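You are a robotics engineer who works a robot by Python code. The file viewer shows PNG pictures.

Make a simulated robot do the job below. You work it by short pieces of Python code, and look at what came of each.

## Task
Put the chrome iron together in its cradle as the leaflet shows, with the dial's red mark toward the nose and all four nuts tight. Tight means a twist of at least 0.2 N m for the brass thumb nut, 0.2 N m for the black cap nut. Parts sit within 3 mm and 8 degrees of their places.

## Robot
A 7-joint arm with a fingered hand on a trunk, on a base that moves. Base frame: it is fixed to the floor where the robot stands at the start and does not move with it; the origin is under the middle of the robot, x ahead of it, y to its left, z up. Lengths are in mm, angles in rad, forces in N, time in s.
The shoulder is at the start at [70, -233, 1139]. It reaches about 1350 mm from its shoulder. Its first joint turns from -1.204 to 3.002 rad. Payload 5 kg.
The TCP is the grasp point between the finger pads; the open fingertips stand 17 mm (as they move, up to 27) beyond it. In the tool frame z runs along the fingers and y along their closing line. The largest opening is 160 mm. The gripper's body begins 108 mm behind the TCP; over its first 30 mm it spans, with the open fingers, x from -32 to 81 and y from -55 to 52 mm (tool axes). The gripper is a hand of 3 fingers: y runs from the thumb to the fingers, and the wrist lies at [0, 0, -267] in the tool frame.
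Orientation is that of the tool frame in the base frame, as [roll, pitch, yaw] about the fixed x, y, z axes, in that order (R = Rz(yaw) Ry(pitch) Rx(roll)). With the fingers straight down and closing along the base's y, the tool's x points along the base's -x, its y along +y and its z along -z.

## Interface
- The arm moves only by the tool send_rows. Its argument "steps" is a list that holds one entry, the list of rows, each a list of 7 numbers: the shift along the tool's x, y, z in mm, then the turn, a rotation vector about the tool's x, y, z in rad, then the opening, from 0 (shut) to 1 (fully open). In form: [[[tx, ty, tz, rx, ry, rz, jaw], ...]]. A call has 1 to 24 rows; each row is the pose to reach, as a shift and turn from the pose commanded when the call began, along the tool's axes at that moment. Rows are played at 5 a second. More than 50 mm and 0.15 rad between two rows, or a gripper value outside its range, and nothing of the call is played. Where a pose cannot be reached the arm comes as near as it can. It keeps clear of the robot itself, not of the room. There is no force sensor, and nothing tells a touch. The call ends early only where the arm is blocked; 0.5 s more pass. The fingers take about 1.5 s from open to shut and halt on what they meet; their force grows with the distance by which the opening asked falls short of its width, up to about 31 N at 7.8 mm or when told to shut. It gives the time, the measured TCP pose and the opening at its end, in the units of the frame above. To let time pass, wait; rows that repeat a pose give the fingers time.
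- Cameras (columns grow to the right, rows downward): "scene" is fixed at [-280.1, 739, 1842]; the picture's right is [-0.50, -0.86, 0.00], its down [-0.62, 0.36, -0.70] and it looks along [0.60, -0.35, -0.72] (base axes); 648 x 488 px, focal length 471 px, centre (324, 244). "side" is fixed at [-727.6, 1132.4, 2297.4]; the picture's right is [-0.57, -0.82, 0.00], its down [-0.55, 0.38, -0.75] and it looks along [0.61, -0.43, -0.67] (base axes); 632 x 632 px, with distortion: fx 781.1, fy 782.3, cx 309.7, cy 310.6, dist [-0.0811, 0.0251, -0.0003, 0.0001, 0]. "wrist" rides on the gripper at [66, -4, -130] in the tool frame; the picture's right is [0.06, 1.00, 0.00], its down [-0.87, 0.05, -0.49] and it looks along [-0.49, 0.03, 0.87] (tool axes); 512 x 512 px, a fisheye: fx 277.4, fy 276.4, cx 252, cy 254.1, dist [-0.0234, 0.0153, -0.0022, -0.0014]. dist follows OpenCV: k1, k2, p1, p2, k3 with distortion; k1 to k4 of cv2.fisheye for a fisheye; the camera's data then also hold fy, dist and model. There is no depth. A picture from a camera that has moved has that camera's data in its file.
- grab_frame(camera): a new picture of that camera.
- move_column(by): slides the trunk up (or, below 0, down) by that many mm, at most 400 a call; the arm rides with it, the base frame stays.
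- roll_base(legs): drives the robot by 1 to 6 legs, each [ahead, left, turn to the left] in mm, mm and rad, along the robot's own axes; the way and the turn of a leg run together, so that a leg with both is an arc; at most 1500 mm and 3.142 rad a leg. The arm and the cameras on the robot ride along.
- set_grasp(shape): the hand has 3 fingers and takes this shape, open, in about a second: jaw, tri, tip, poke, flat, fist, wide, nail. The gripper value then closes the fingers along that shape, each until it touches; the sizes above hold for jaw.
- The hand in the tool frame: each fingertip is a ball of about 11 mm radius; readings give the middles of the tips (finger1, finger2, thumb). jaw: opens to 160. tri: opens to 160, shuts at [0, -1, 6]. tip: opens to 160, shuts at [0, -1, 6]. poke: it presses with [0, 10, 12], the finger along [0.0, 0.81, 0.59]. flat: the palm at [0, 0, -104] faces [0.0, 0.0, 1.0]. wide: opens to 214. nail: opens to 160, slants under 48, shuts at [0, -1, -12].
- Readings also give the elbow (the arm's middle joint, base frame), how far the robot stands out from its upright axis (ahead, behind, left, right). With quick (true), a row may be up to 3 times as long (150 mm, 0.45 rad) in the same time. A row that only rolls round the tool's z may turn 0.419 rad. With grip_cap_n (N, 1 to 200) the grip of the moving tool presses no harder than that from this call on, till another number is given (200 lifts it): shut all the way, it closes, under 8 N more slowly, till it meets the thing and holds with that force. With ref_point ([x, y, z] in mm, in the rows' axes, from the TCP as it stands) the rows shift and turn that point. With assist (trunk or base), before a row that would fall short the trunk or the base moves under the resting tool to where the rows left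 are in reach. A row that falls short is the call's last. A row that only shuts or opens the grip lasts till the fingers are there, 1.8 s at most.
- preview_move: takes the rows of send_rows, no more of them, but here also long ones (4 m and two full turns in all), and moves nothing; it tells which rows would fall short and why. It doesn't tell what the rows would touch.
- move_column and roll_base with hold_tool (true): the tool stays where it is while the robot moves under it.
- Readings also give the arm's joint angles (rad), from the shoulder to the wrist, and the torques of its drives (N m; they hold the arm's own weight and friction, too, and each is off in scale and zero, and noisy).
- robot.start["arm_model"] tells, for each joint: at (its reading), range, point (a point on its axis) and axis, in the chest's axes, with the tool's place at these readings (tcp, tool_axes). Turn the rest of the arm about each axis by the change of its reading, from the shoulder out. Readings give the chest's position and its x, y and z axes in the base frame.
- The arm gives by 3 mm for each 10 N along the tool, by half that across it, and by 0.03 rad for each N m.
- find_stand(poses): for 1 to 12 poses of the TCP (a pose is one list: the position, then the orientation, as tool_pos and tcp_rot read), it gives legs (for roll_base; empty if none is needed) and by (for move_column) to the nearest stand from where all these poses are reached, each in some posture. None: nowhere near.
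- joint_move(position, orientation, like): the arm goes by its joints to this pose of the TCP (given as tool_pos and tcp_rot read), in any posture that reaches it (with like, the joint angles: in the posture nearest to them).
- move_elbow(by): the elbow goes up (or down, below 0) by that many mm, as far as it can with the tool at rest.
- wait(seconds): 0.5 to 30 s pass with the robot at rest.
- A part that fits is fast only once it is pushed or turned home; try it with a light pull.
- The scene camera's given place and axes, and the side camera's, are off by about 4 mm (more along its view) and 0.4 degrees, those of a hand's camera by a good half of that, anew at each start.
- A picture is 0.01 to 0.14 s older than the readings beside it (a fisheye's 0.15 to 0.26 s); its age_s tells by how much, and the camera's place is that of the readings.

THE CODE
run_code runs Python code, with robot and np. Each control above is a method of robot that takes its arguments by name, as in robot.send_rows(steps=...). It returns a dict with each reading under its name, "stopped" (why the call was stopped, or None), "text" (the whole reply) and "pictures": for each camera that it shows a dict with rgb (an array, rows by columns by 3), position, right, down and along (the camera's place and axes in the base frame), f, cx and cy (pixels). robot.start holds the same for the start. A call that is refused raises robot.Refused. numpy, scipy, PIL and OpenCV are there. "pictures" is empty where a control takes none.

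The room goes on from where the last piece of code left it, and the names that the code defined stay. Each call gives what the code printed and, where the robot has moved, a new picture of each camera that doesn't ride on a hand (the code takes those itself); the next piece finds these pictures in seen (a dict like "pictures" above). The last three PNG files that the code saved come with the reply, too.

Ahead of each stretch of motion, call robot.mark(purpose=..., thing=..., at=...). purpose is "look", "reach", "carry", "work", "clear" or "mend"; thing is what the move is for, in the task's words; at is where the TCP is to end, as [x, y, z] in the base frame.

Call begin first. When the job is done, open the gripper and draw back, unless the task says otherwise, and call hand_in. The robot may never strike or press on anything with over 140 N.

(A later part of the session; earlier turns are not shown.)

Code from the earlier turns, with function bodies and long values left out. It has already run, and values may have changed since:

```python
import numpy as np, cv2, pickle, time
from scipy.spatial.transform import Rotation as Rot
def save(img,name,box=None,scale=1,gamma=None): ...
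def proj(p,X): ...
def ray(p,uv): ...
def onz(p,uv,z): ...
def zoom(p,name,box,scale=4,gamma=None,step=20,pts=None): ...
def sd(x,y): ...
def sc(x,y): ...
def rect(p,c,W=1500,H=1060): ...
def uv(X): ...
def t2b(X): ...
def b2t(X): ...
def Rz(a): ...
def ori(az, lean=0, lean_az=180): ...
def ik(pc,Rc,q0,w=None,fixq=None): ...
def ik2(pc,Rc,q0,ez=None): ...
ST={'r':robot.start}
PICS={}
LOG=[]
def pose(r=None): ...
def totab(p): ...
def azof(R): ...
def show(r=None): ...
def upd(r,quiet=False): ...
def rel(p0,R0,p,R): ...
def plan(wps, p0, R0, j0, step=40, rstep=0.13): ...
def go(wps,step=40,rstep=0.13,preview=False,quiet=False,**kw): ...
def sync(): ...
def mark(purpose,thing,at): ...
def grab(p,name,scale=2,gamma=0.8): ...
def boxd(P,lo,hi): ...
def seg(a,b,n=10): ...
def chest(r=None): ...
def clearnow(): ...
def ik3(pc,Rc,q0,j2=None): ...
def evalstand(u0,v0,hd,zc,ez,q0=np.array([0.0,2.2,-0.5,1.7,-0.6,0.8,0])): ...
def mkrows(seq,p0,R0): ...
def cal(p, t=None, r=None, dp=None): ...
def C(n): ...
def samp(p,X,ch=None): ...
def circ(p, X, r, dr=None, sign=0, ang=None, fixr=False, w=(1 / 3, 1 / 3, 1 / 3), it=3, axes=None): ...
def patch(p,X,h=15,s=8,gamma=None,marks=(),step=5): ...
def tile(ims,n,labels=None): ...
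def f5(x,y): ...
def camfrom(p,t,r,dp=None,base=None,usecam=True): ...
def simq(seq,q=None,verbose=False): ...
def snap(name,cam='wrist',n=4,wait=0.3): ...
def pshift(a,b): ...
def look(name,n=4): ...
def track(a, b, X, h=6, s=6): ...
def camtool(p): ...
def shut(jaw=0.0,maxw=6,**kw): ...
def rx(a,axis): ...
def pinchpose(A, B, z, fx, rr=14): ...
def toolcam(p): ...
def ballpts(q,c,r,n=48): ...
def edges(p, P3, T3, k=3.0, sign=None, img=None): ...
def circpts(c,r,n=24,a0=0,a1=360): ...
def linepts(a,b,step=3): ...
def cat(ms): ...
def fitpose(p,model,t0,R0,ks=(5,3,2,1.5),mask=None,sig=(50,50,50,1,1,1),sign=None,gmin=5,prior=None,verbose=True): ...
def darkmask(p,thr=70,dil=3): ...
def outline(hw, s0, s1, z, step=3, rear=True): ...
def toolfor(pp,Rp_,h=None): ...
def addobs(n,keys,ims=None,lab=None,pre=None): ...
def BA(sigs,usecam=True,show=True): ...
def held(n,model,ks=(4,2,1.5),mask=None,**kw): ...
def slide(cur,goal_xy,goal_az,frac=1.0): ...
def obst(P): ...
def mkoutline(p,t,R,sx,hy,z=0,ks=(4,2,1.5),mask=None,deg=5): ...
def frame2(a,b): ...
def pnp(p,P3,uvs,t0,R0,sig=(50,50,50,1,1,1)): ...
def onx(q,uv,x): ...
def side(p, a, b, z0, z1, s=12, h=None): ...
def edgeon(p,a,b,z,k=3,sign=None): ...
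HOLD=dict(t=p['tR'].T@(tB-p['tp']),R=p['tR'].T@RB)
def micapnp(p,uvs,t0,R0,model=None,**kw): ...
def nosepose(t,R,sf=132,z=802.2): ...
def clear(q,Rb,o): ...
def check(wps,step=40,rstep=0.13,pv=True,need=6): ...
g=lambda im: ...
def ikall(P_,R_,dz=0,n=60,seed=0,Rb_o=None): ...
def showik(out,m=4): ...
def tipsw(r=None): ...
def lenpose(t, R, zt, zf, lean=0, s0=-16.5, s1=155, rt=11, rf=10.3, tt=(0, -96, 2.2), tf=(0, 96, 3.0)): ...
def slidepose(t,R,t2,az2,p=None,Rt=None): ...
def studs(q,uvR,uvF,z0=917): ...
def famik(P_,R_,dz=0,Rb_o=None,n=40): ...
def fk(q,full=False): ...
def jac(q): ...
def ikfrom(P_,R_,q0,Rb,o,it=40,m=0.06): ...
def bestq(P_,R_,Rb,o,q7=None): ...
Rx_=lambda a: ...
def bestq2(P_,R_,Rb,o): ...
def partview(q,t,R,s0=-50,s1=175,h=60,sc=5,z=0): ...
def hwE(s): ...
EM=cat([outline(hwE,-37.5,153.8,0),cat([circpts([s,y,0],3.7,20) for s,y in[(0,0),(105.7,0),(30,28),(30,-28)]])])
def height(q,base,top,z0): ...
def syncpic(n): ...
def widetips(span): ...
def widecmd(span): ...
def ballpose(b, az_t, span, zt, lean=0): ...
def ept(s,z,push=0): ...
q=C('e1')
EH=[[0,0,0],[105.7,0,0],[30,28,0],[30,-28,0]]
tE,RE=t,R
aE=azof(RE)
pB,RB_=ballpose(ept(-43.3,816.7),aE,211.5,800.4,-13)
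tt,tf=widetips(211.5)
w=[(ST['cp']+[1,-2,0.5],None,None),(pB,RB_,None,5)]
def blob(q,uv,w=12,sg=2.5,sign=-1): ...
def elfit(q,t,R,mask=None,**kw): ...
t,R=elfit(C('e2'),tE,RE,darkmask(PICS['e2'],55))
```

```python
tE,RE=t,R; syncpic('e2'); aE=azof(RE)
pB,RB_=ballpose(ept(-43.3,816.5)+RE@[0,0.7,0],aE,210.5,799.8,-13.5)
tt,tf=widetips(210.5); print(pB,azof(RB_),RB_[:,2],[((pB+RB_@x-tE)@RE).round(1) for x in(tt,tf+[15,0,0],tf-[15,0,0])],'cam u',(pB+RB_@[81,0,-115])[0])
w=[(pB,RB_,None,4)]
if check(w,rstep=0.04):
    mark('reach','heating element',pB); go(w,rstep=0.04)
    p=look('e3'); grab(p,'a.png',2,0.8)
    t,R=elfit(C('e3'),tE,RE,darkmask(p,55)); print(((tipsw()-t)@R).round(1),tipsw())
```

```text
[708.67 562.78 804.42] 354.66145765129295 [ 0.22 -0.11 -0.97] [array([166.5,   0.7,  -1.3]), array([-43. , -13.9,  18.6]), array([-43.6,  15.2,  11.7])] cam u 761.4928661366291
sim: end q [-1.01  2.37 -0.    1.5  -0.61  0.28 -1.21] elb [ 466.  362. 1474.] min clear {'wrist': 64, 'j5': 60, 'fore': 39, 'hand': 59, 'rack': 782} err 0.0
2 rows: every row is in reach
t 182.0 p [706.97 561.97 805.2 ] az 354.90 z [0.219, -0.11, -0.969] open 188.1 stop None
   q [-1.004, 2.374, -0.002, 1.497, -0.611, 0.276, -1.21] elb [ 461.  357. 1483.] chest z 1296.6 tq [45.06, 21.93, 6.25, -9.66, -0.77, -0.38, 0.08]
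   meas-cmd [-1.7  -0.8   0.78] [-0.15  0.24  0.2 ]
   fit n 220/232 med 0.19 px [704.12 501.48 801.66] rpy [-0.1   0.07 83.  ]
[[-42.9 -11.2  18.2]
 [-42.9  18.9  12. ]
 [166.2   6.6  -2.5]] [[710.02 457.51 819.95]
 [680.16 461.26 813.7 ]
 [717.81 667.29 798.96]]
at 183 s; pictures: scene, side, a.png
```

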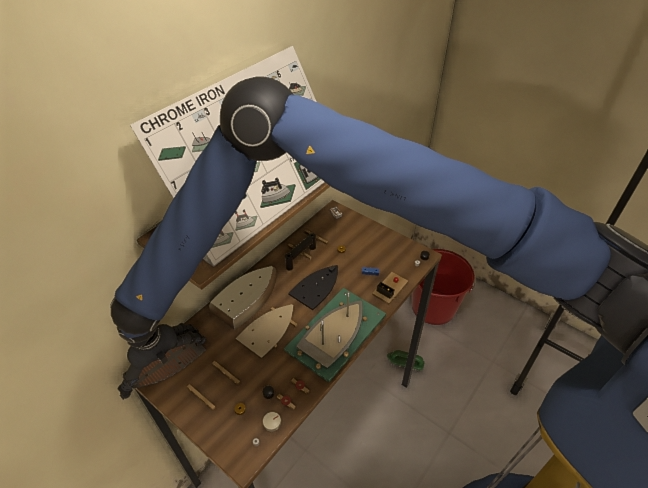

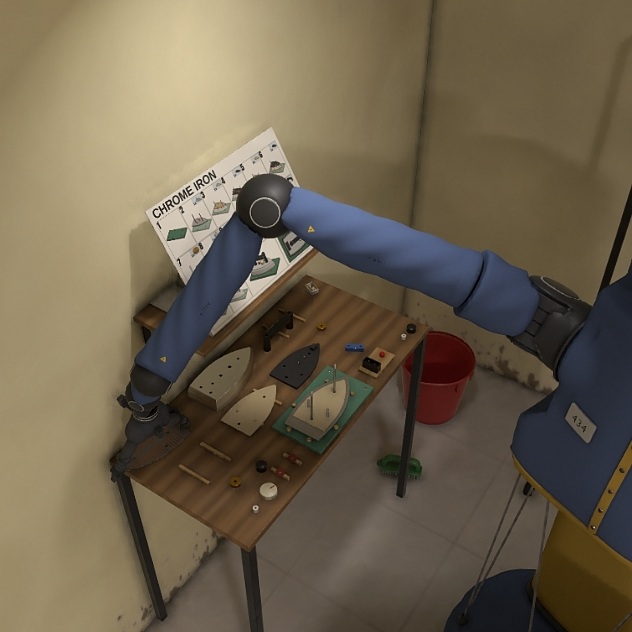

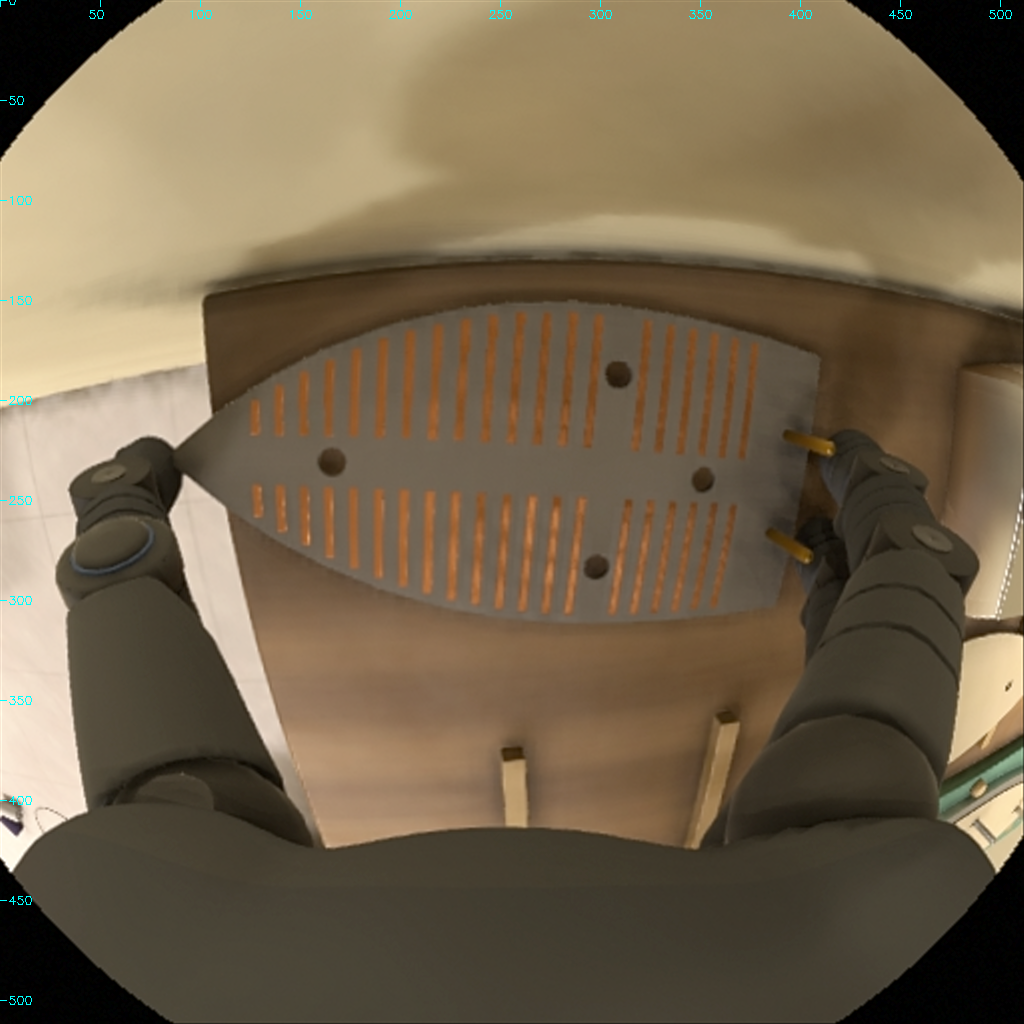

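```python
tE,RE=t,R; q=C('e3'); T=tipsw()
pts=np.vstack([ballpts(q,T[0],10),ballpts(q,T[1],10),ballpts(q,T[2],11)])
a=zoom(q,None,(50,200,120,270),8,0.55,step=10,pts=pts); b=zoom(q,None,(375,200,455,300),7,0.55,step=10,pts=pts)
save(tile([a,b],2),'a.png')
print(ST['r']['fingertips'],[L['fingertips'] for L in LOG[-6:]],[L['opening'] for L in LOG[-6:]])
for n in('e1','e2','e3'):
    qq=C(n); print(n,onz(qq,blob(qq,proj(qq,[613.5,564,803])[0]),803), PICS[n]['tp'])
```

```text
[[15.4, 104.3, -2.1], [-15.3, 103.3, -3.0], [0.0, -106.1, -3.2]] [[[15.5, 109.3, -5.8], [-14.8, 108.9, -5.8], [0.2, -108.1, -7.1]], [[15.4, 104.3, -2.1], [-14.9, 104.9, -1.5], [-0.6, -107.1, -3.6]], [[15.4, 104.3, -2.1], [-15.3, 103.3, -3.0], [0.0, -106.1, -3.2]], [[15.4, 104.3, -2.1], [-15.3, 103.3, -3.0], [0.0, -106.1, -3.2]], [[15.4, 104.3, -2.1], [-15.3, 103.3, -3.0], [0.0, -106.1, -3.2]], [[15.4, 104.3, -2.1], [-15.3, 103.3, -3.0], [0.0, -106.1, -3.2]]] [201.4, 185.8, 188.1, 188.1, 188.1, 188.1]
e1 [[615.29 563.34 803.  ]] [694.32 566.13 804.7 ]
e2 [[615.8  563.83 803.  ]] [703.64 562.52 803.6 ]
e3 [[613.94 562.45 803.  ]] [706.93 561.88 805.2 ]
at 183 s; pictures: a.png
```

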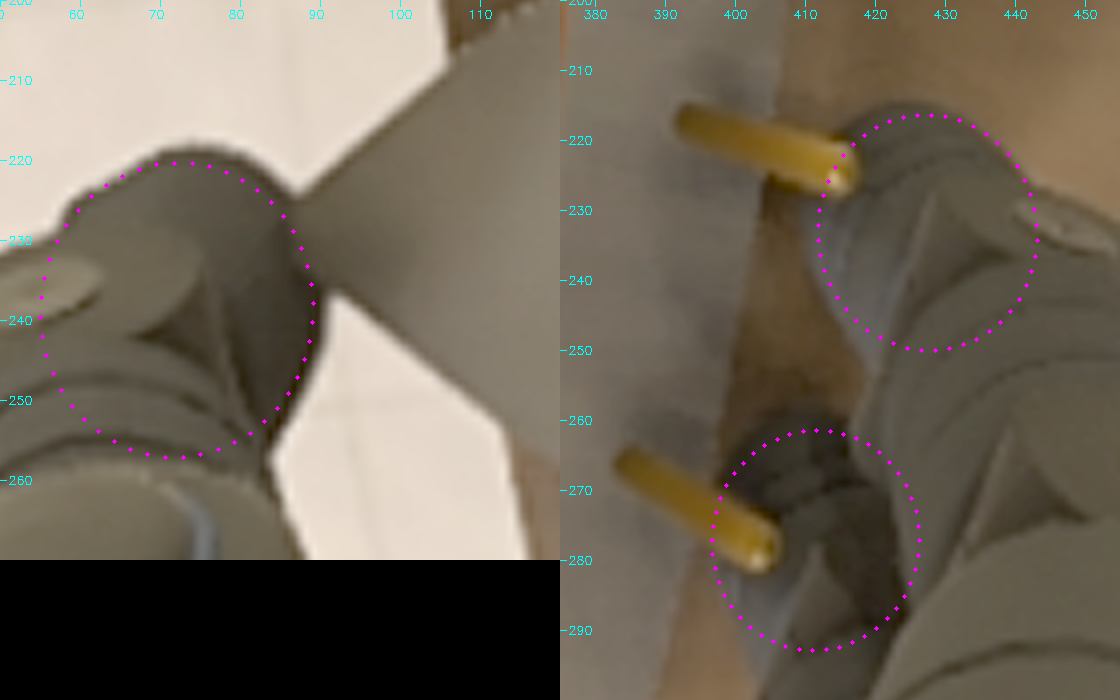

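```python
syncpic('e3'); aE=azof(RE)
b=ept(-43.3,tE[2]+14.6)+RE@[0,-1.8,0]; a=ept(166,0); azt=np.degrees(np.arctan2(*(a-b)[1::-1]))
pB,RB_=ballpose(b,azt,209.8,tE[2]-3.0,-15.5)
tt,tf=widetips(209.8); print(pB,azof(RB_),RB_[:,2],[((pB+RB_@x-tE)@RE).round(1) for x in(tt,tf+[15,0,0],tf-[15,0,0])],'cam u',(pB+RB_@[81,0,-115])[0])
w=[(None,None,widecmd(218)),(pB,RB_,None,4)]
if check(w,rstep=0.04):
    mark('reach','heating element',pB); go(w,rstep=0.04)
    p=look('e4'); grab(p,'a.png',2,0.8)
    t,R=elfit(C('e4'),tE,RE,darkmask(p,55)); print(((tipsw()-t)@R).round(1),tipsw())
```

```text
[713.35 561.23 803.99] 354.8276158414371 [ 0.26 -0.12 -0.96] [array([165.8,   0. ,  -2.8]), array([-42.9, -16.3,  18.5]), array([-43.8,  12.6,  10.6])] cam u 761.6988973940802
sim: end q [-1.01  2.38 -0.    1.5  -0.62  0.25 -1.2 ] elb [ 462.  366. 1473.] min clear {'wrist': 65, 'j5': 61, 'fore': 41, 'hand': 60, 'rack': 782} err 0.0
3 rows: every row is in reach
t 183.8 p [713.61 560.58 803.8 ] az 354.33 z [0.262, -0.113, -0.959] open 195.0 stop None
   q [-1.009, 2.381, -0.005, 1.506, -0.618, 0.23, -1.189] elb [ 458.  363. 1482.] chest z 1296.6 tq [45.85, 21.75, 6.18, -9.53, -0.81, -0.52, 0.19]
   meas-cmd [ 0.26 -0.65 -0.19] [ 0.31 -0.4  -0.4 ]
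   fit n 225/232 med 0.18 px [704.69 501.22 800.61] rpy [-0.18 -0.03 83.1 ]
[[-46.9 -15.6  21. ]
 [-47.4  14.   12.9]
 [170.6  -0.1   0.7]] [[714.52 452.73 821.63]
 [685.1  455.81 813.44]
 [725.29 670.59 801.43]]
at 184 s; pictures: scene, side, a.png
```

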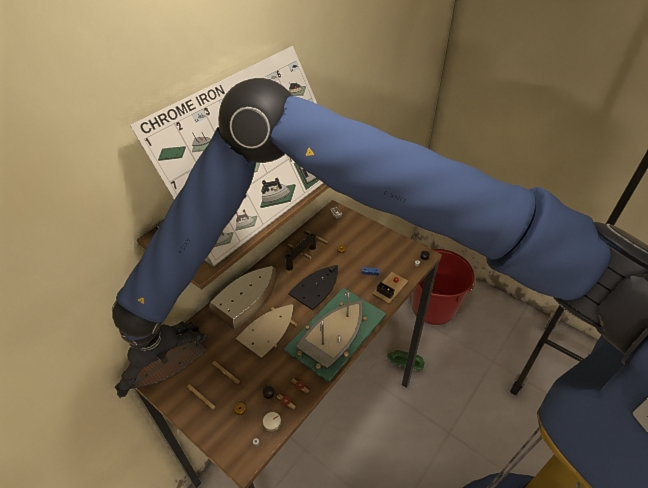

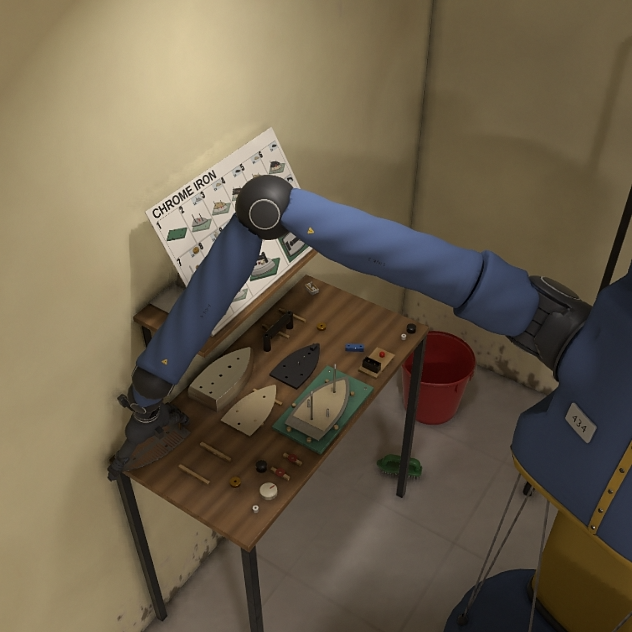

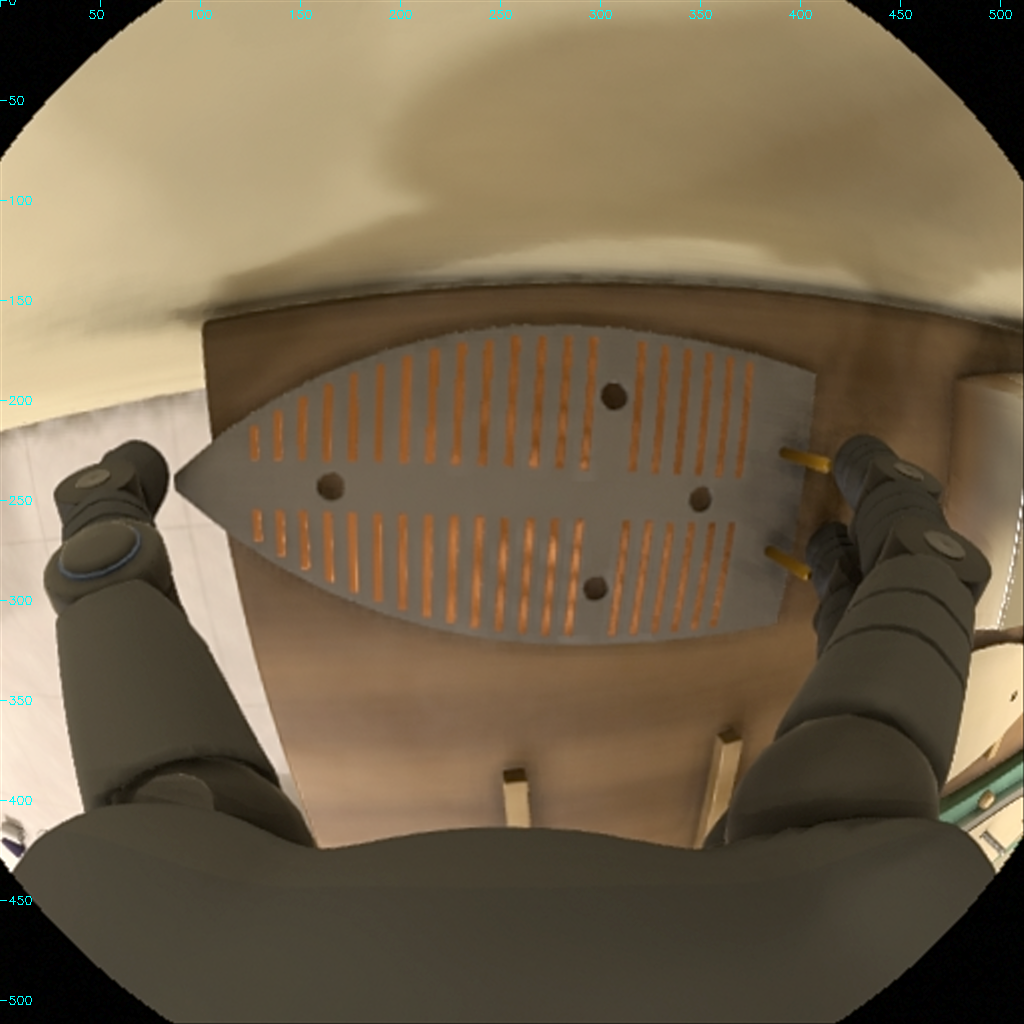

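```python
tE,RE=t,R; syncpic('e4')
go([(None,None,widecmd(200))],grip_cap_n=10)
p=look('e5'); grab(p,'a.png',2,0.8); show()
t,R=elfit(C('e5'),tE,RE,darkmask(p,55)); print(((tipsw()-t)@R).round(1),tipsw())
```

```text
t 185.6 p [713.51 561.15 804.3 ] az 354.33 z [0.26, -0.111, -0.959] open 188.2 stop None
   q [-1.007, 2.379, -0.005, 1.506, -0.616, 0.229, -1.189] elb [ 458.  363. 1482.] chest z 1296.7 tq [44.16, 19.68, 5.52, -9.17, -0.62, -0.47, 0.03]
   meas-cmd [-0.01  0.54  0.6 ] [ 0.12  0.1  -0.08]
t 186.1 p [713.42 561.19 804.3 ] az 354.33 z [0.26, -0.111, -0.959] open 187.8 stop None
   q [-1.007, 2.379, -0.005, 1.506, -0.616, 0.229, -1.189] elb [ 458.  363. 1482.] chest z 1296.6 tq [43.25, 20.73, 5.52, -9.79, -0.61, -0.34, 0.06]
   fit n 219/232 med 0.19 px [704.81 500.8  800.83] rpy [-0.03  0.06 83.09]
[[-40.5 -14.9  16.5]
 [-41.8  14.5  10.3]
 [164.7  -0.4  -0.7]] [[714.69 458.8  817.4 ]
 [685.36 461.08 811.17]
 [725.   664.23 799.92]]
at 186 s; pictures: scene, side, a.png
```

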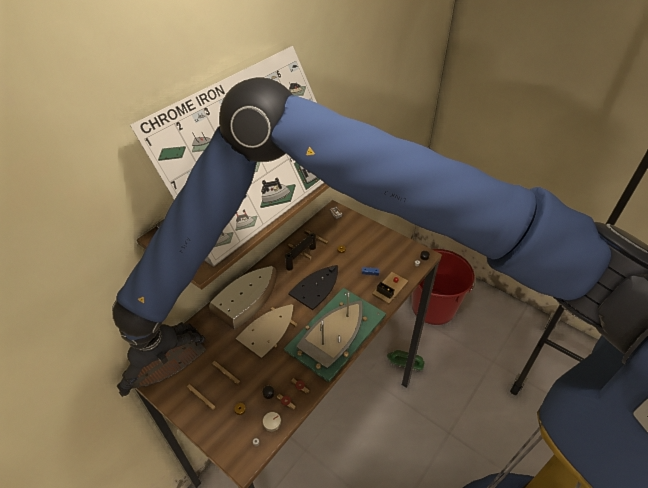

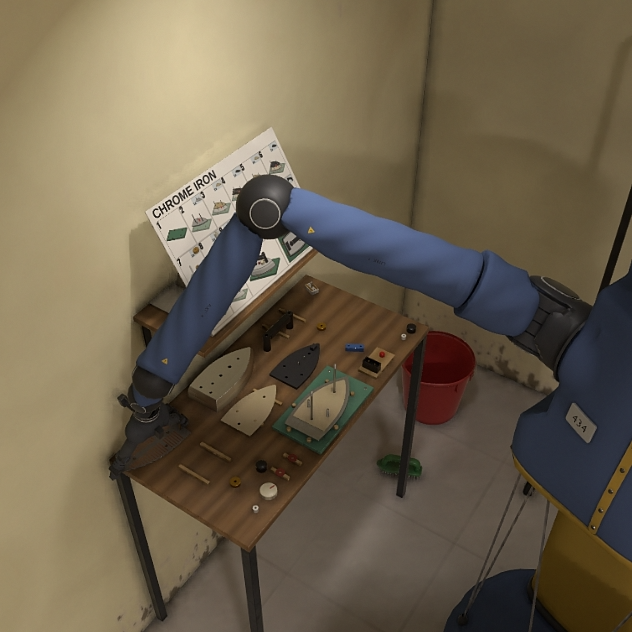

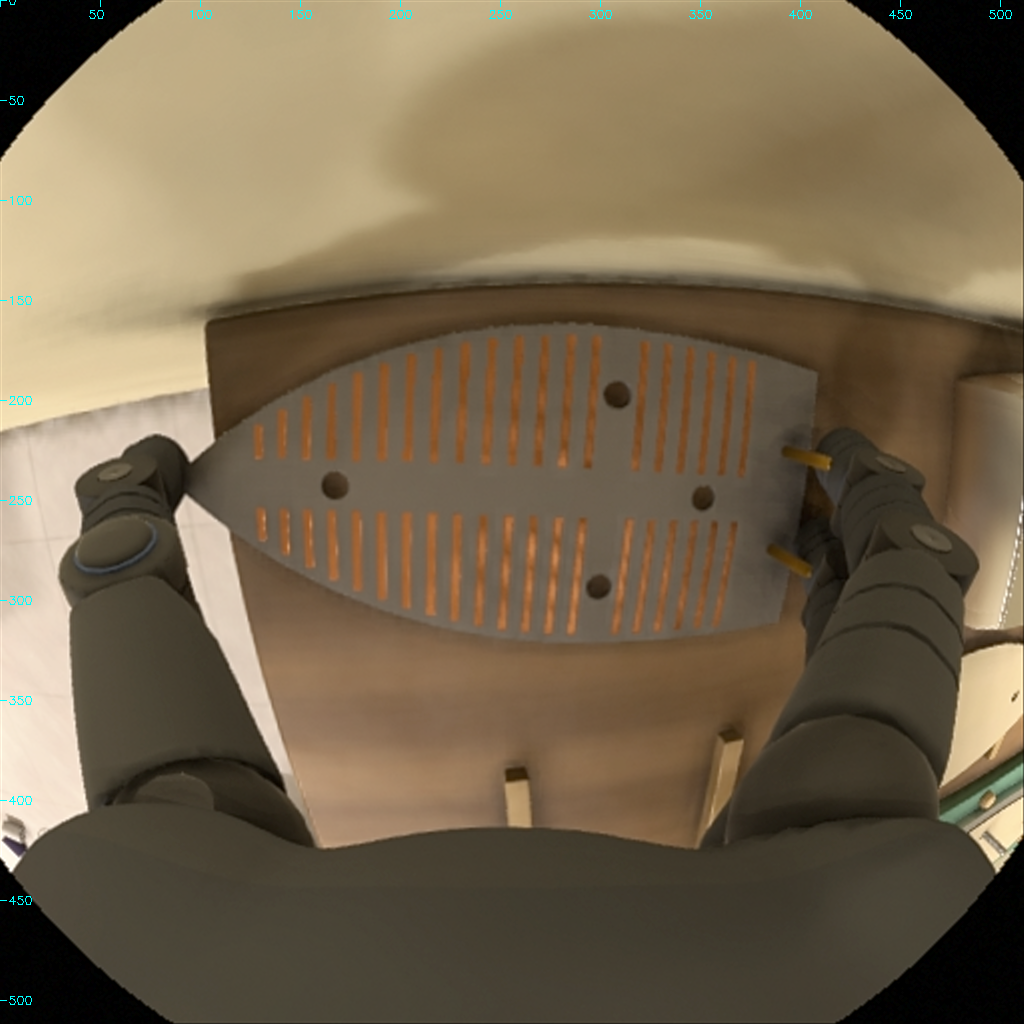

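```python
def sethold(n,t,R):
    tp,tR=PICS[n]['tp'],PICS[n]['tR']; HOLD.update(t=tR.T@(t-tp),R=tR.T@R); print('hold',HOLD['t'],Rot.from_matrix(HOLD['R']).as_euler('xyz',degrees=True))
sethold('e5',t,R); H0=dict(HOLD); syncpic('e5')
ph,Rh=toolfor([427,281.5,929],Rz(270.7)); print(ph,azof(Rh),Rh[:,2])
def turned(R0,d): return Rz(d)@R0
R0=ST['cR'].copy(); w1=[(ST['cp']+[-2,0,8],None,None,8),(ST['cp']+[-22,4,26],turned(R0,-4),None,14)]
w2=[(np.array([580,585,870.]),turned(R0,-45),None),(np.array([450,530,925.]),turned(R0,-100),None),(np.array([375,370,938.]),turned(R0,-145),None),(ph+[-60,0,0],Rh,None)]
if check(w1+w2,step=45,rstep=0.147):
    mark('carry','heating element',ph); go(w1); p=snap('e6',wait=0.3,n=2); grab(p,'a.png',2,0.8)
    q=toolcam(p); t,R=elfit(q,HOLD['t'],HOLD['R'],darkmask(p,55)); HOLD.update(t=t,R=R); print(((np.array(ST['r']['fingertips'])-t)@R).round(1))
```

```text
hold [-3.45 60.51  7.78] [-164.23    4.45  -88.82]
[426.45 220.5  932.54] 181.9179470894385 [-0.27  0.07 -0.96]
sim: end q [ 0.5   2.18 -1.09  2.36 -0.78  0.33  1.55] elb [ 375. -127. 1556.] min clear {'wrist': 51, 'j5': 61, 'fore': 41, 'hand': 56, 'rack': 556} err 0.0
26 rows: every row is in reach
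t 187.4 p [692.8  566.93 829.5 ] az 350.43 z [0.254, -0.131, -0.958] open 178.7 stop None
   q [-0.962, 2.356, 0.058, 1.546, -0.731, 0.222, -1.143] elb [ 459.  345. 1494.] chest z 1296.1 tq [44.06, 20.48, 7.21, -10.15, -0.95, -0.38, 0.2]
   meas-cmd [ 1.38  1.74 -0.8 ] [-0.14 -0.15  0.07]
   fit n 49/232 med 0.40 px [-1.6  60.66  7.6 ] rpy [179.5   -0.87 -94.55]
[[-36.6 -13.9   5.5]
 [-36.2  15.8   5.6]
 [154.2 -14.1   6.8]]
at 187 s; pictures: scene, side, a.png
```

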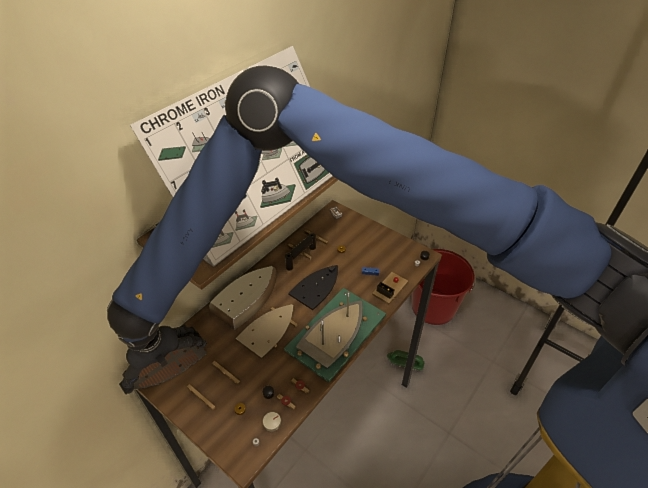

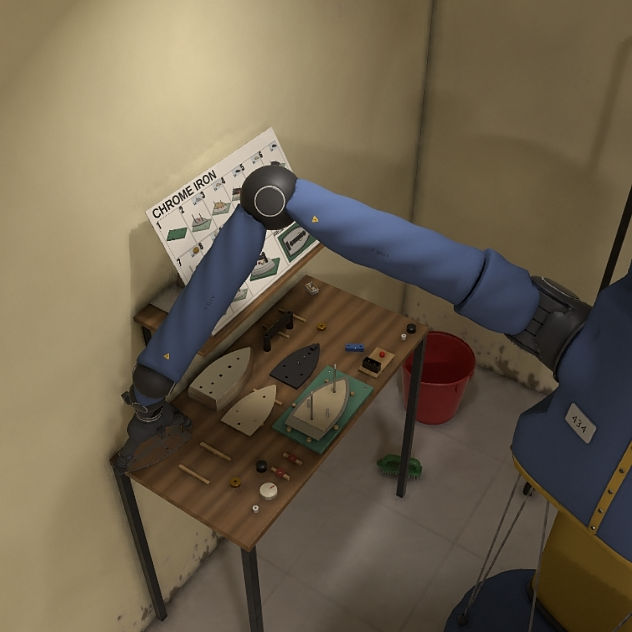

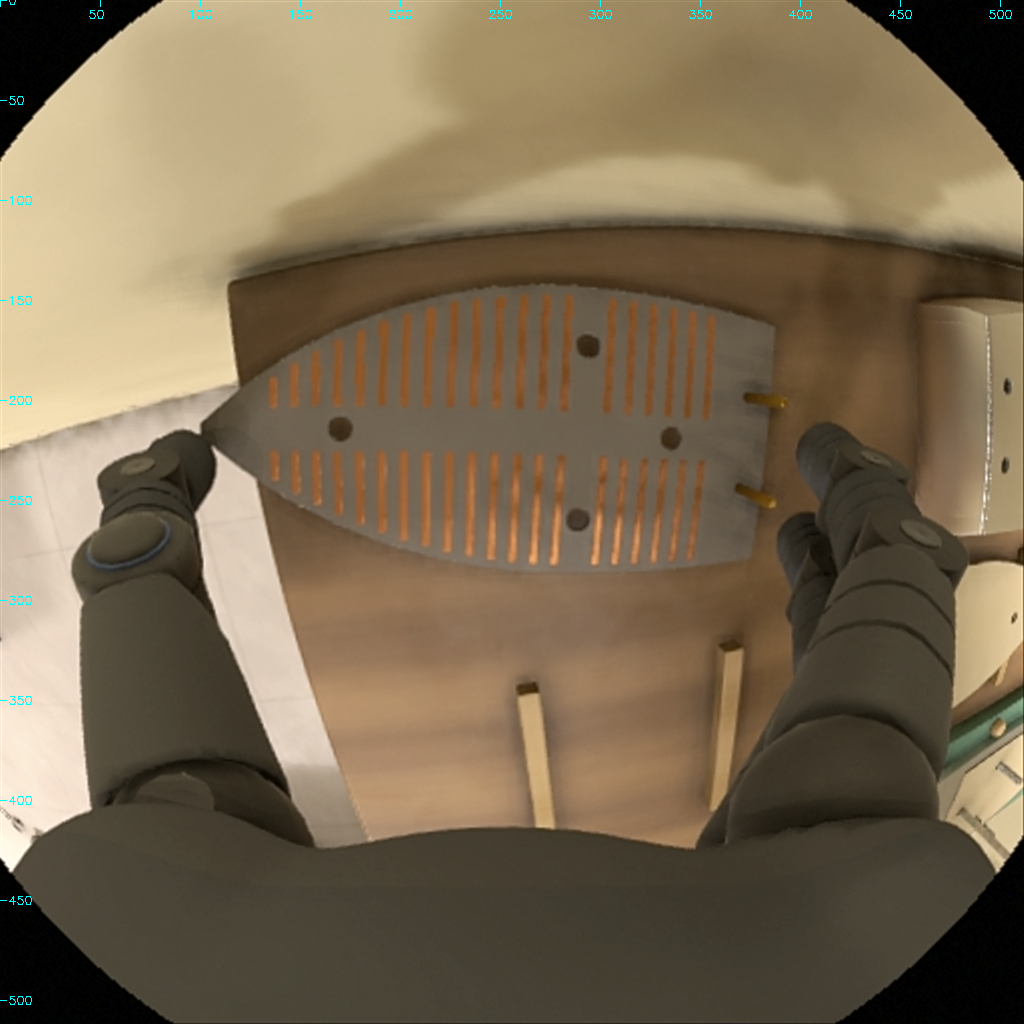

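```python
q=C('e6'); t,R=pnp(q,EH,[(335.5,219),(170.5,214.5),(289,260),(294,173)],tE,RE); t,R=fitpose(q,EM,t,R,ks=(2.5,1.5,1.5)); print(tE,azof(RE)); t6,R6=t,R
for L in LOG[-5:]: print(L['clock'],L['opening'],L['fingertips'],L['joint torques'])
print(widecmd(200)); print(ST['r']['text'])
q=C('e5'); T=np.array(PICS['e5']['tips'])@PICS['e5']['tR'].T+PICS['e5']['tp']
pts=np.vstack([ballpts(q,T[0],10),ballpts(q,T[1],10),ballpts(q,T[2],11)])
a=zoom(q,None,(50,200,120,270),8,0.55,step=10,pts=pts); b=zoom(q,None,(375,200,455,300),7,0.55,step=10,pts=pts)
save(tile([a,b],2),'a.png')
```

```text
fit n 230/232 med 0.18 px [695.17 507.25 803.41] rpy [-0.65  0.22 80.13]
[704.69 501.22 800.61] 83.10172454493018
183.8 195.0 [[15.9, 108.1, -4.8], [-14.8, 107.9, -5.0], [0.4, -110.4, -7.1]] [45.85, 21.75, 6.18, -9.53, -0.81, -0.52, 0.19]
184.3 195.0 [[15.9, 108.1, -4.8], [-14.8, 107.9, -5.0], [0.4, -110.4, -7.1]] [45.44, 20.83, 6.68, -9.86, -0.66, -0.44, 0.14]
185.6 188.2 [[14.5, 102.2, -0.9], [-15.5, 103.0, -2.8], [0.1, -103.7, -4.2]] [44.16, 19.68, 5.52, -9.17, -0.62, -0.47, 0.03]
186.1 187.8 [[14.5, 102.2, -0.9], [-15.5, 103.0, -2.8], [0.1, -103.7, -4.2]] [43.25, 20.73, 5.52, -9.79, -0.61, -0.34, 0.06]
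187.4 178.7 [[15.1, 96.0, 1.4], [-14.5, 97.9, 1.6], [0.2, -94.3, 3.0]] [44.06, 20.48, 7.21, -10.15, -0.95, -0.38, 0.2]
0.835
clock: 187.4
tool_pos: [440.9, 779.1, 829.5]
tcp_rot: [3.055, -0.277, 0.203]
opening: 178.7
shape: wide
fingertips: [[15.1, 96.0, 1.4], [-14.5, 97.9, 1.6], [0.2, -94.3, 3.0]]
joint angles: [-0.962, 2.356, 0.058, 1.546, -0.731, 0.222, -1.143]
joint torques: [44.06, 20.48, 7.21, -10.15, -0.95, -0.38, 0.2]
elbow: [303.5, 487.9, 1493.7]
joints allow a turn about the tool's z of: [4.363, -1.92]
trunk travel left (down, up): [-687.0, 253.0]
robot x, y, heading: [-321.0, 61.6, 1.581]
stands out: [818.0, 280.0, 280.0, 815.0]
chest position: [-314.6, 67.9, 1296.1]
chest axes: [[-0.0118, 0.9999, -0.0042], [-0.9999, -0.0118, 0.0056], [0.0056, 0.0043, 1.0]]
at 187 s; pictures: a.png
```

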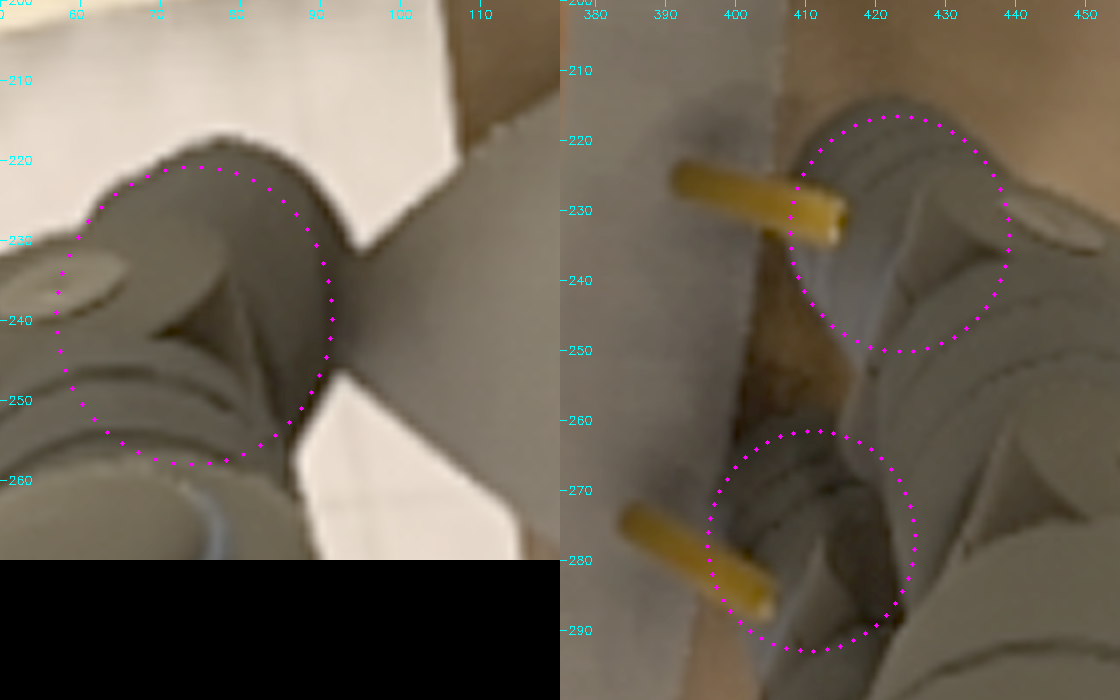

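```python
def onx(q,uv,x):
    d=ray(q,uv)[0]; o=q['position']; return o+d*(x-o[0])/d[0]
ims=[]
for n in('e4','e5','e6','n8','n10','n4'):
    q=toolcam(PICS[n]); T=np.array(PICS[n]['tips'])
    pts=np.vstack([ballpts(q,T[0],10.5,24),ballpts(q,T[2],11.5,24)])
    ims+= [zoom(q,None,(20,205,120,300),4,0.55,step=10,pts=pts),zoom(q,None,(390,200,500,295),4,0.55,step=10,pts=pts)]
save(tile(ims[:6],2),'a.png'); save(tile(ims[6:],2),'b.png')
```

```text
at 187 s; pictures: a.png, b.png
```

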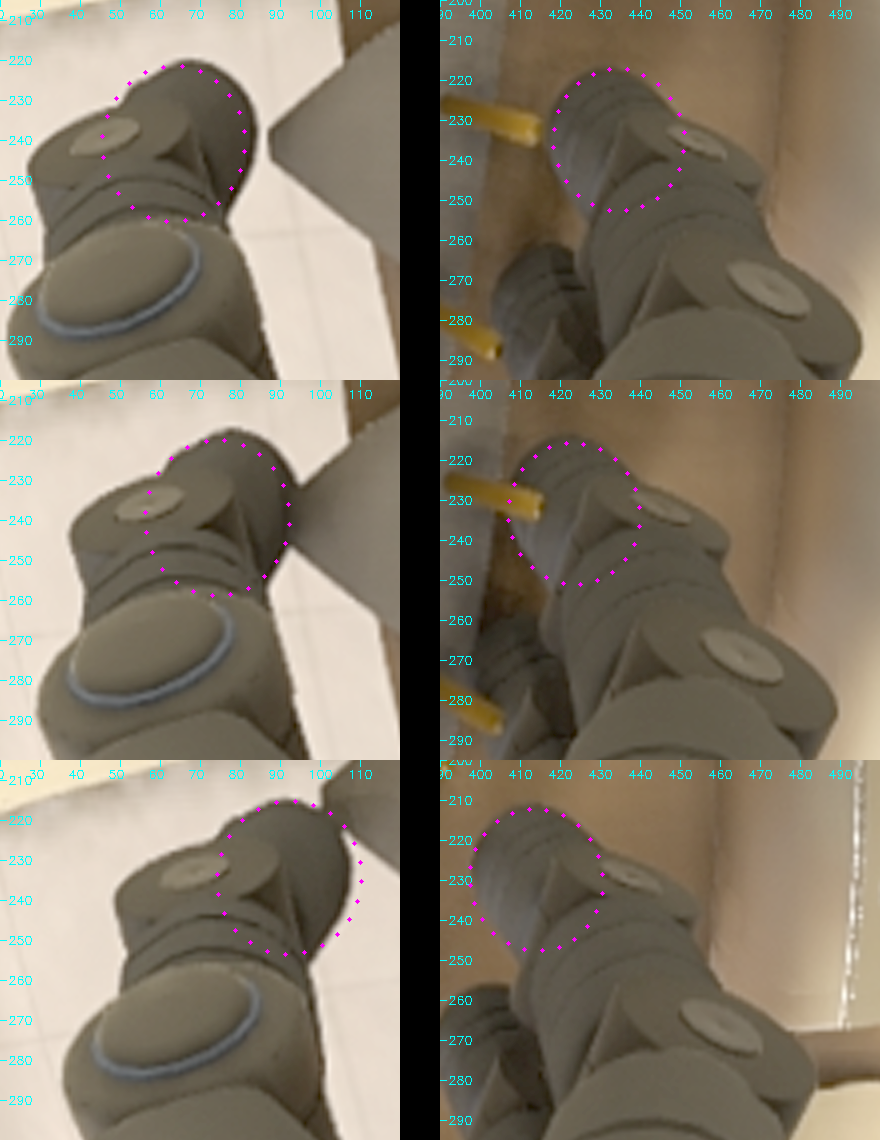

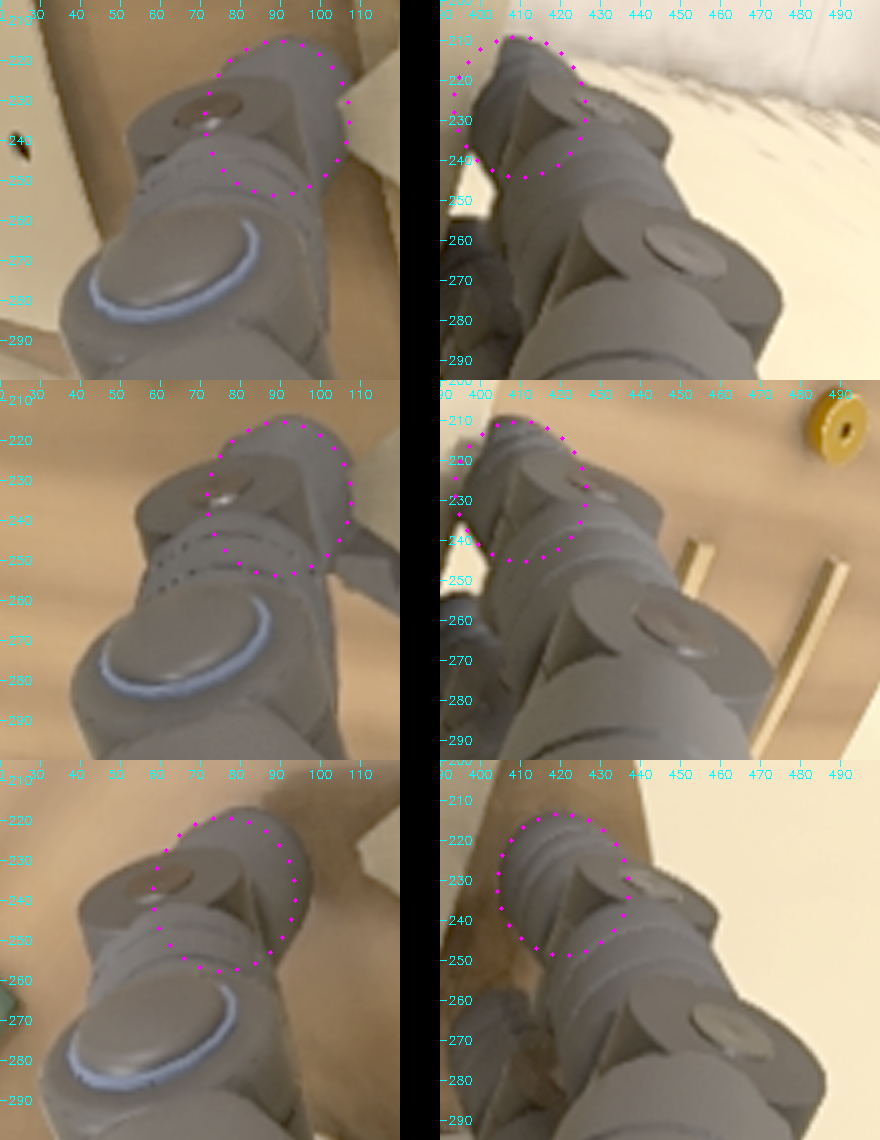

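```python
dat={'e4':((46.2,239),(50,277),(66.3,239.8),(454,235),(473,272),(434,234.5)),'e5':((57.5,235.5),(58,272.5),(77.3,236.5),(445,231.5),(465.5,268.5),(423.2,232)),
     'e6':((68.7,233),(64.5,271.5),(90,234.3),(438.3,229),(460.3,266.5),(414,229.3)),'n8':((72,232.3),(63.5,270),(89.5,234),(429.5,227.3),(451.5,263),(409.5,226.5)),'n10':((74.5,231.7),(66.3,269.5),(90.5,233.3),(428.5,227),(449.5,263),(409,226.5))}
for n,v in dat.items():
    q=toolcam(PICS[n]); out=[]
    for dip,pip,ball,xd,xp,xb in((v[0],v[1],v[2],12.5,15,0),(v[3],v[4],v[5],26.5,28,15)):
        a=onx(q,dip,xd); b=onx(q,pip,xp); c=onx(q,ball,xb); sg=np.sign(c[1])
        out.append('ball %s dip %s pip %s len %.1f %.1f slant(out+) %.1f %.1f'%(c[1:].round(1),a[1:].round(1),b[1:].round(1),np.linalg.norm((c-a)[1:]),np.linalg.norm((a-b)[1:]),np.degrees(np.arctan2(sg*(c-a)[1],(c-a)[2])),np.degrees(np.arctan2(sg*(a-b)[1],(a-b)[2]))))
    print(n,PICS[n]['tips']); print('   T',out[0]); print('   F',out[1])
```

```text
e4 [[15.9, 108.1, -4.8], [-14.8, 107.9, -5.0], [0.4, -110.4, -7.1]]
   T ball [-109.6   -4.9] dip [-103.9  -28.1] pip [-74.2 -62.2] len 23.9 45.2 slant(out+) 13.8 41.0
   F ball [109.9  -2. ] dip [101.2 -27.7] pip [ 80.6 -65.4] len 27.1 43.0 slant(out+) 18.8 28.7
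e5 [[14.5, 102.2, -0.9], [-15.5, 103.0, -2.8], [0.1, -103.7, -4.2]]
   T ball [-104.    -0.1] dip [-98.9 -23.9] pip [-72.4 -58.9] len 24.3 43.9 slant(out+) 12.0 37.1
   F ball [102.4  -0. ] dip [ 97.  -24.5] pip [ 78.1 -63. ] len 25.0 43.0 slant(out+) 12.4 26.1
e6 [[15.1, 96.0, 1.4], [-14.5, 97.9, 1.6], [0.2, -94.3, 3.0]]
   T ball [-96.2   3.4] dip [-93.3 -20.7] pip [-69.8 -57.8] len 24.2 44.0 slant(out+) 7.0 32.3
   F ball [96.8  2.6] dip [ 93.8 -22.2] pip [ 76.1 -61.7] len 25.0 43.4 slant(out+) 6.8 24.1
n8 [[15.6, 94.6, 4.6], [-14.8, 94.7, 3.3], [0.7, -95.7, 1.8]]
   T ball [-96.8   3.8] dip [-91.6 -19.7] pip [-70.9 -56.9] len 24.1 42.6 slant(out+) 12.5 29.2
   F ball [95.6  6.4] dip [ 88.2 -21.4] pip [ 73.  -59.5] len 28.7 41.0 slant(out+) 14.9 21.8
n10 [[14.8, 95.2, 4.9], [-15.2, 94.6, 3.9], [0.3, -95.8, 2.4]]
   T ball [-96.7   4.8] dip [-90.4 -19. ] pip [-69.8 -56.4] len 24.5 42.7 slant(out+) 14.7 28.9
   F ball [95.1  6.3] dip [ 87.7 -21.1] pip [ 71.8 -59.5] len 28.4 41.6 slant(out+) 15.2 22.5
at 187 s; pictures: none, as the robot has not moved
```

```python
p=look('e7'); t,R=elfit(C('e7'),t6,R6); tE,RE=t,R; syncpic('e7'); aE=azof(RE); print(tE,aE)
tE[2]=801.0
def elpose(zf=15.4,zt=-7,lean=-12,lat=-1.6,span=207):
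    b=ept(-42,tE[2]+zf)+RE@[0,lat,0]; a=ept(165.5,0); azt=np.degrees(np.arctan2(*(a-b)[1::-1]))
    return ballpose(b,azt,span,tE[2]+zt,lean)
pB,RB_=elpose()
tt,tf=widetips(207); print(pB,azof(RB_),RB_[:,2],[((pB+RB_@x-tE)@RE).round(1) for x in(tt,tf+[15,0,0],tf-[15,0,0])],'cam u',(pB+RB_@[81,0,-115])[0])
w=[(pB+[-2,0,24],None,widecmd(222)),(pB+[0,0,12],RB_,None,12),(pB,RB_,widecmd(219),6)]
if check(w,rstep=0.06):
    mark('mend','heating element',pB); go(w,rstep=0.06)
    p=look('e8'); grab(p,'a.png',2,0.8)
    t,R=elfit(C('e8'),tE,RE,darkmask(p,55)); print(((tipsw()-t)@R).round(1),tipsw())
```

```text
fit n 229/232 med 0.17 px [697.04 504.71 801.03] rpy [-0.21 -0.17 80.52]
[697.04 504.71 801.03] 80.52411974280587
[708.29 563.76 802.59] 352.2838821618409 [ 0.19 -0.14 -0.97] [array([163.8,   0. ,  -7.5]), array([-41.5, -16.3,  18.6]), array([-42.4,  13. ,  12.5])] cam u 765.2214456819089
sim: end q [-1.03  2.35  0.07  1.45 -0.7   0.33 -1.22] elb [ 472.  358. 1458.] min clear {'wrist': 55, 'j5': 74, 'fore': 46, 'hand': 53, 'rack': 778} err 0.0
5 rows: every row is in reach
t 189.3 p [707.18 564.47 801.9 ] az 352.15 z [0.187, -0.144, -0.972] open 198.4 stop None
   q [-1.033, 2.351, 0.066, 1.45, -0.695, 0.321, -1.213] elb [ 468.  355. 1470.] chest z 1296.2 tq [45.98, 20.61, 6.84, -9.3, -0.57, -0.36, 0.08]
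   meas-cmd [-1.11  0.71 -0.69] [-0.08  0.02 -0.15]
   fit n 228/232 med 0.18 px [696.43 505.81 800.54] rpy [-0.18  0.12 80.52]
[[-47.  -15.7  23.2]
 [-48.3  14.2  15.5]
 [169.5   1.2  -3.9]] [[704.1  456.88 823.87]
 [674.4  460.59 816.05]
 [723.19 673.18 796.26]]
at 190 s; pictures: scene, side, a.png
```

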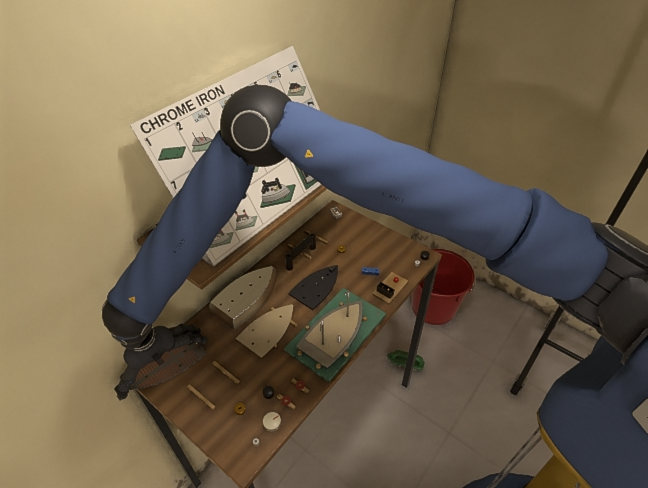

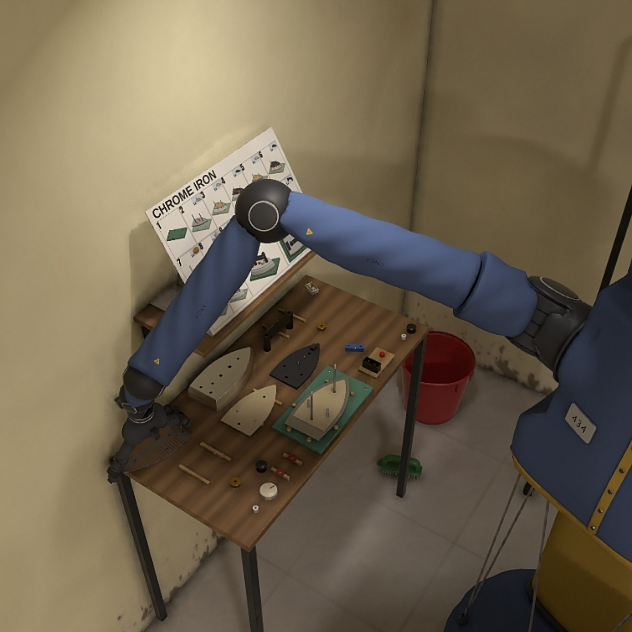

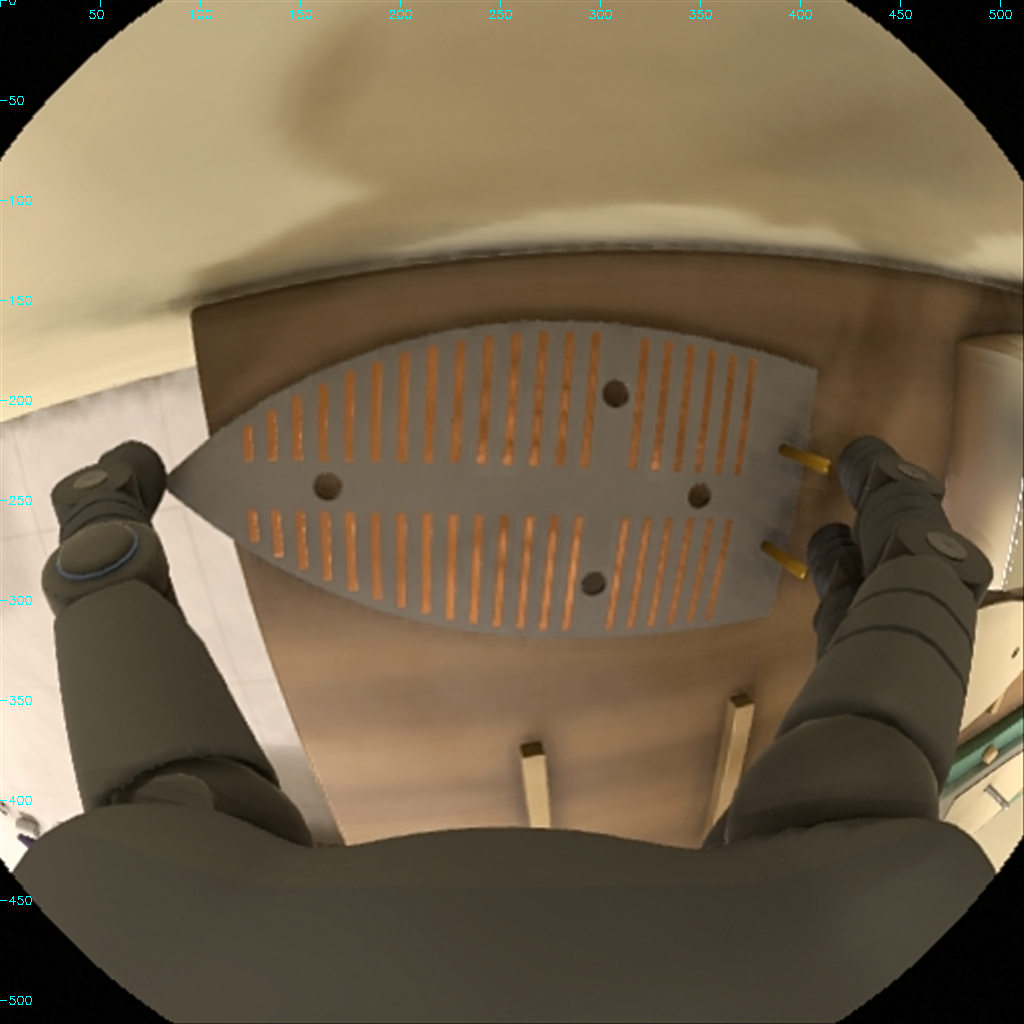

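```python
tE,RE=t,R; syncpic('e8')
shut(widecmd(194),grip_cap_n=7)
p=snap('e9',wait=0.3); grab(p,'a.png',2,0.8); show()
t,R=elfit(C('e9'),tE,RE,darkmask(p,55)); print(((tipsw()-t)@R).round(1),tipsw())
def fingerzoom(names):
    ims=[]
    for n in names:
        q=toolcam(PICS[n]); ims+= [zoom(q,None,(20,205,120,300),5,0.55,step=10),zoom(q,None,(380,200,490,295),5,0.55,step=10)]
    return tile(ims,2)
save(fingerzoom(['e5','e9']),'b.png')
```

```text
shut [189.3, 188.6, 188.7] [[14.8, 103.0, -2.1], [-15.4, 103.8, -3.1], [-0.2, -104.4, -3.8]] tq [45.06, 20.26, 6.97, -9.17, -0.63, -0.42, 0.01]
t 191.7 p [707.32 563.98 803.6 ] az 352.15 z [0.187, -0.144, -0.972] open 188.7 stop None
   q [-1.033, 2.351, 0.066, 1.45, -0.695, 0.321, -1.213] elb [ 468.  355. 1470.] chest z 1296.2 tq [45.06, 20.26, 6.97, -9.17, -0.63, -0.42, 0.01]
   fit n 215/232 med 0.19 px [696.39 504.29 801.73] rpy [-0.17  0.07 80.49]
[[-41.  -15.5  18.7]
 [-42.5  14.3  13.6]
 [164.8   0.6  -6.3]] [[704.83 461.32 820.52]
 [675.24 464.72 815.35]
 [723.08 666.92 795.27]]
at 192 s; pictures: scene, side, a.png, b.png
```

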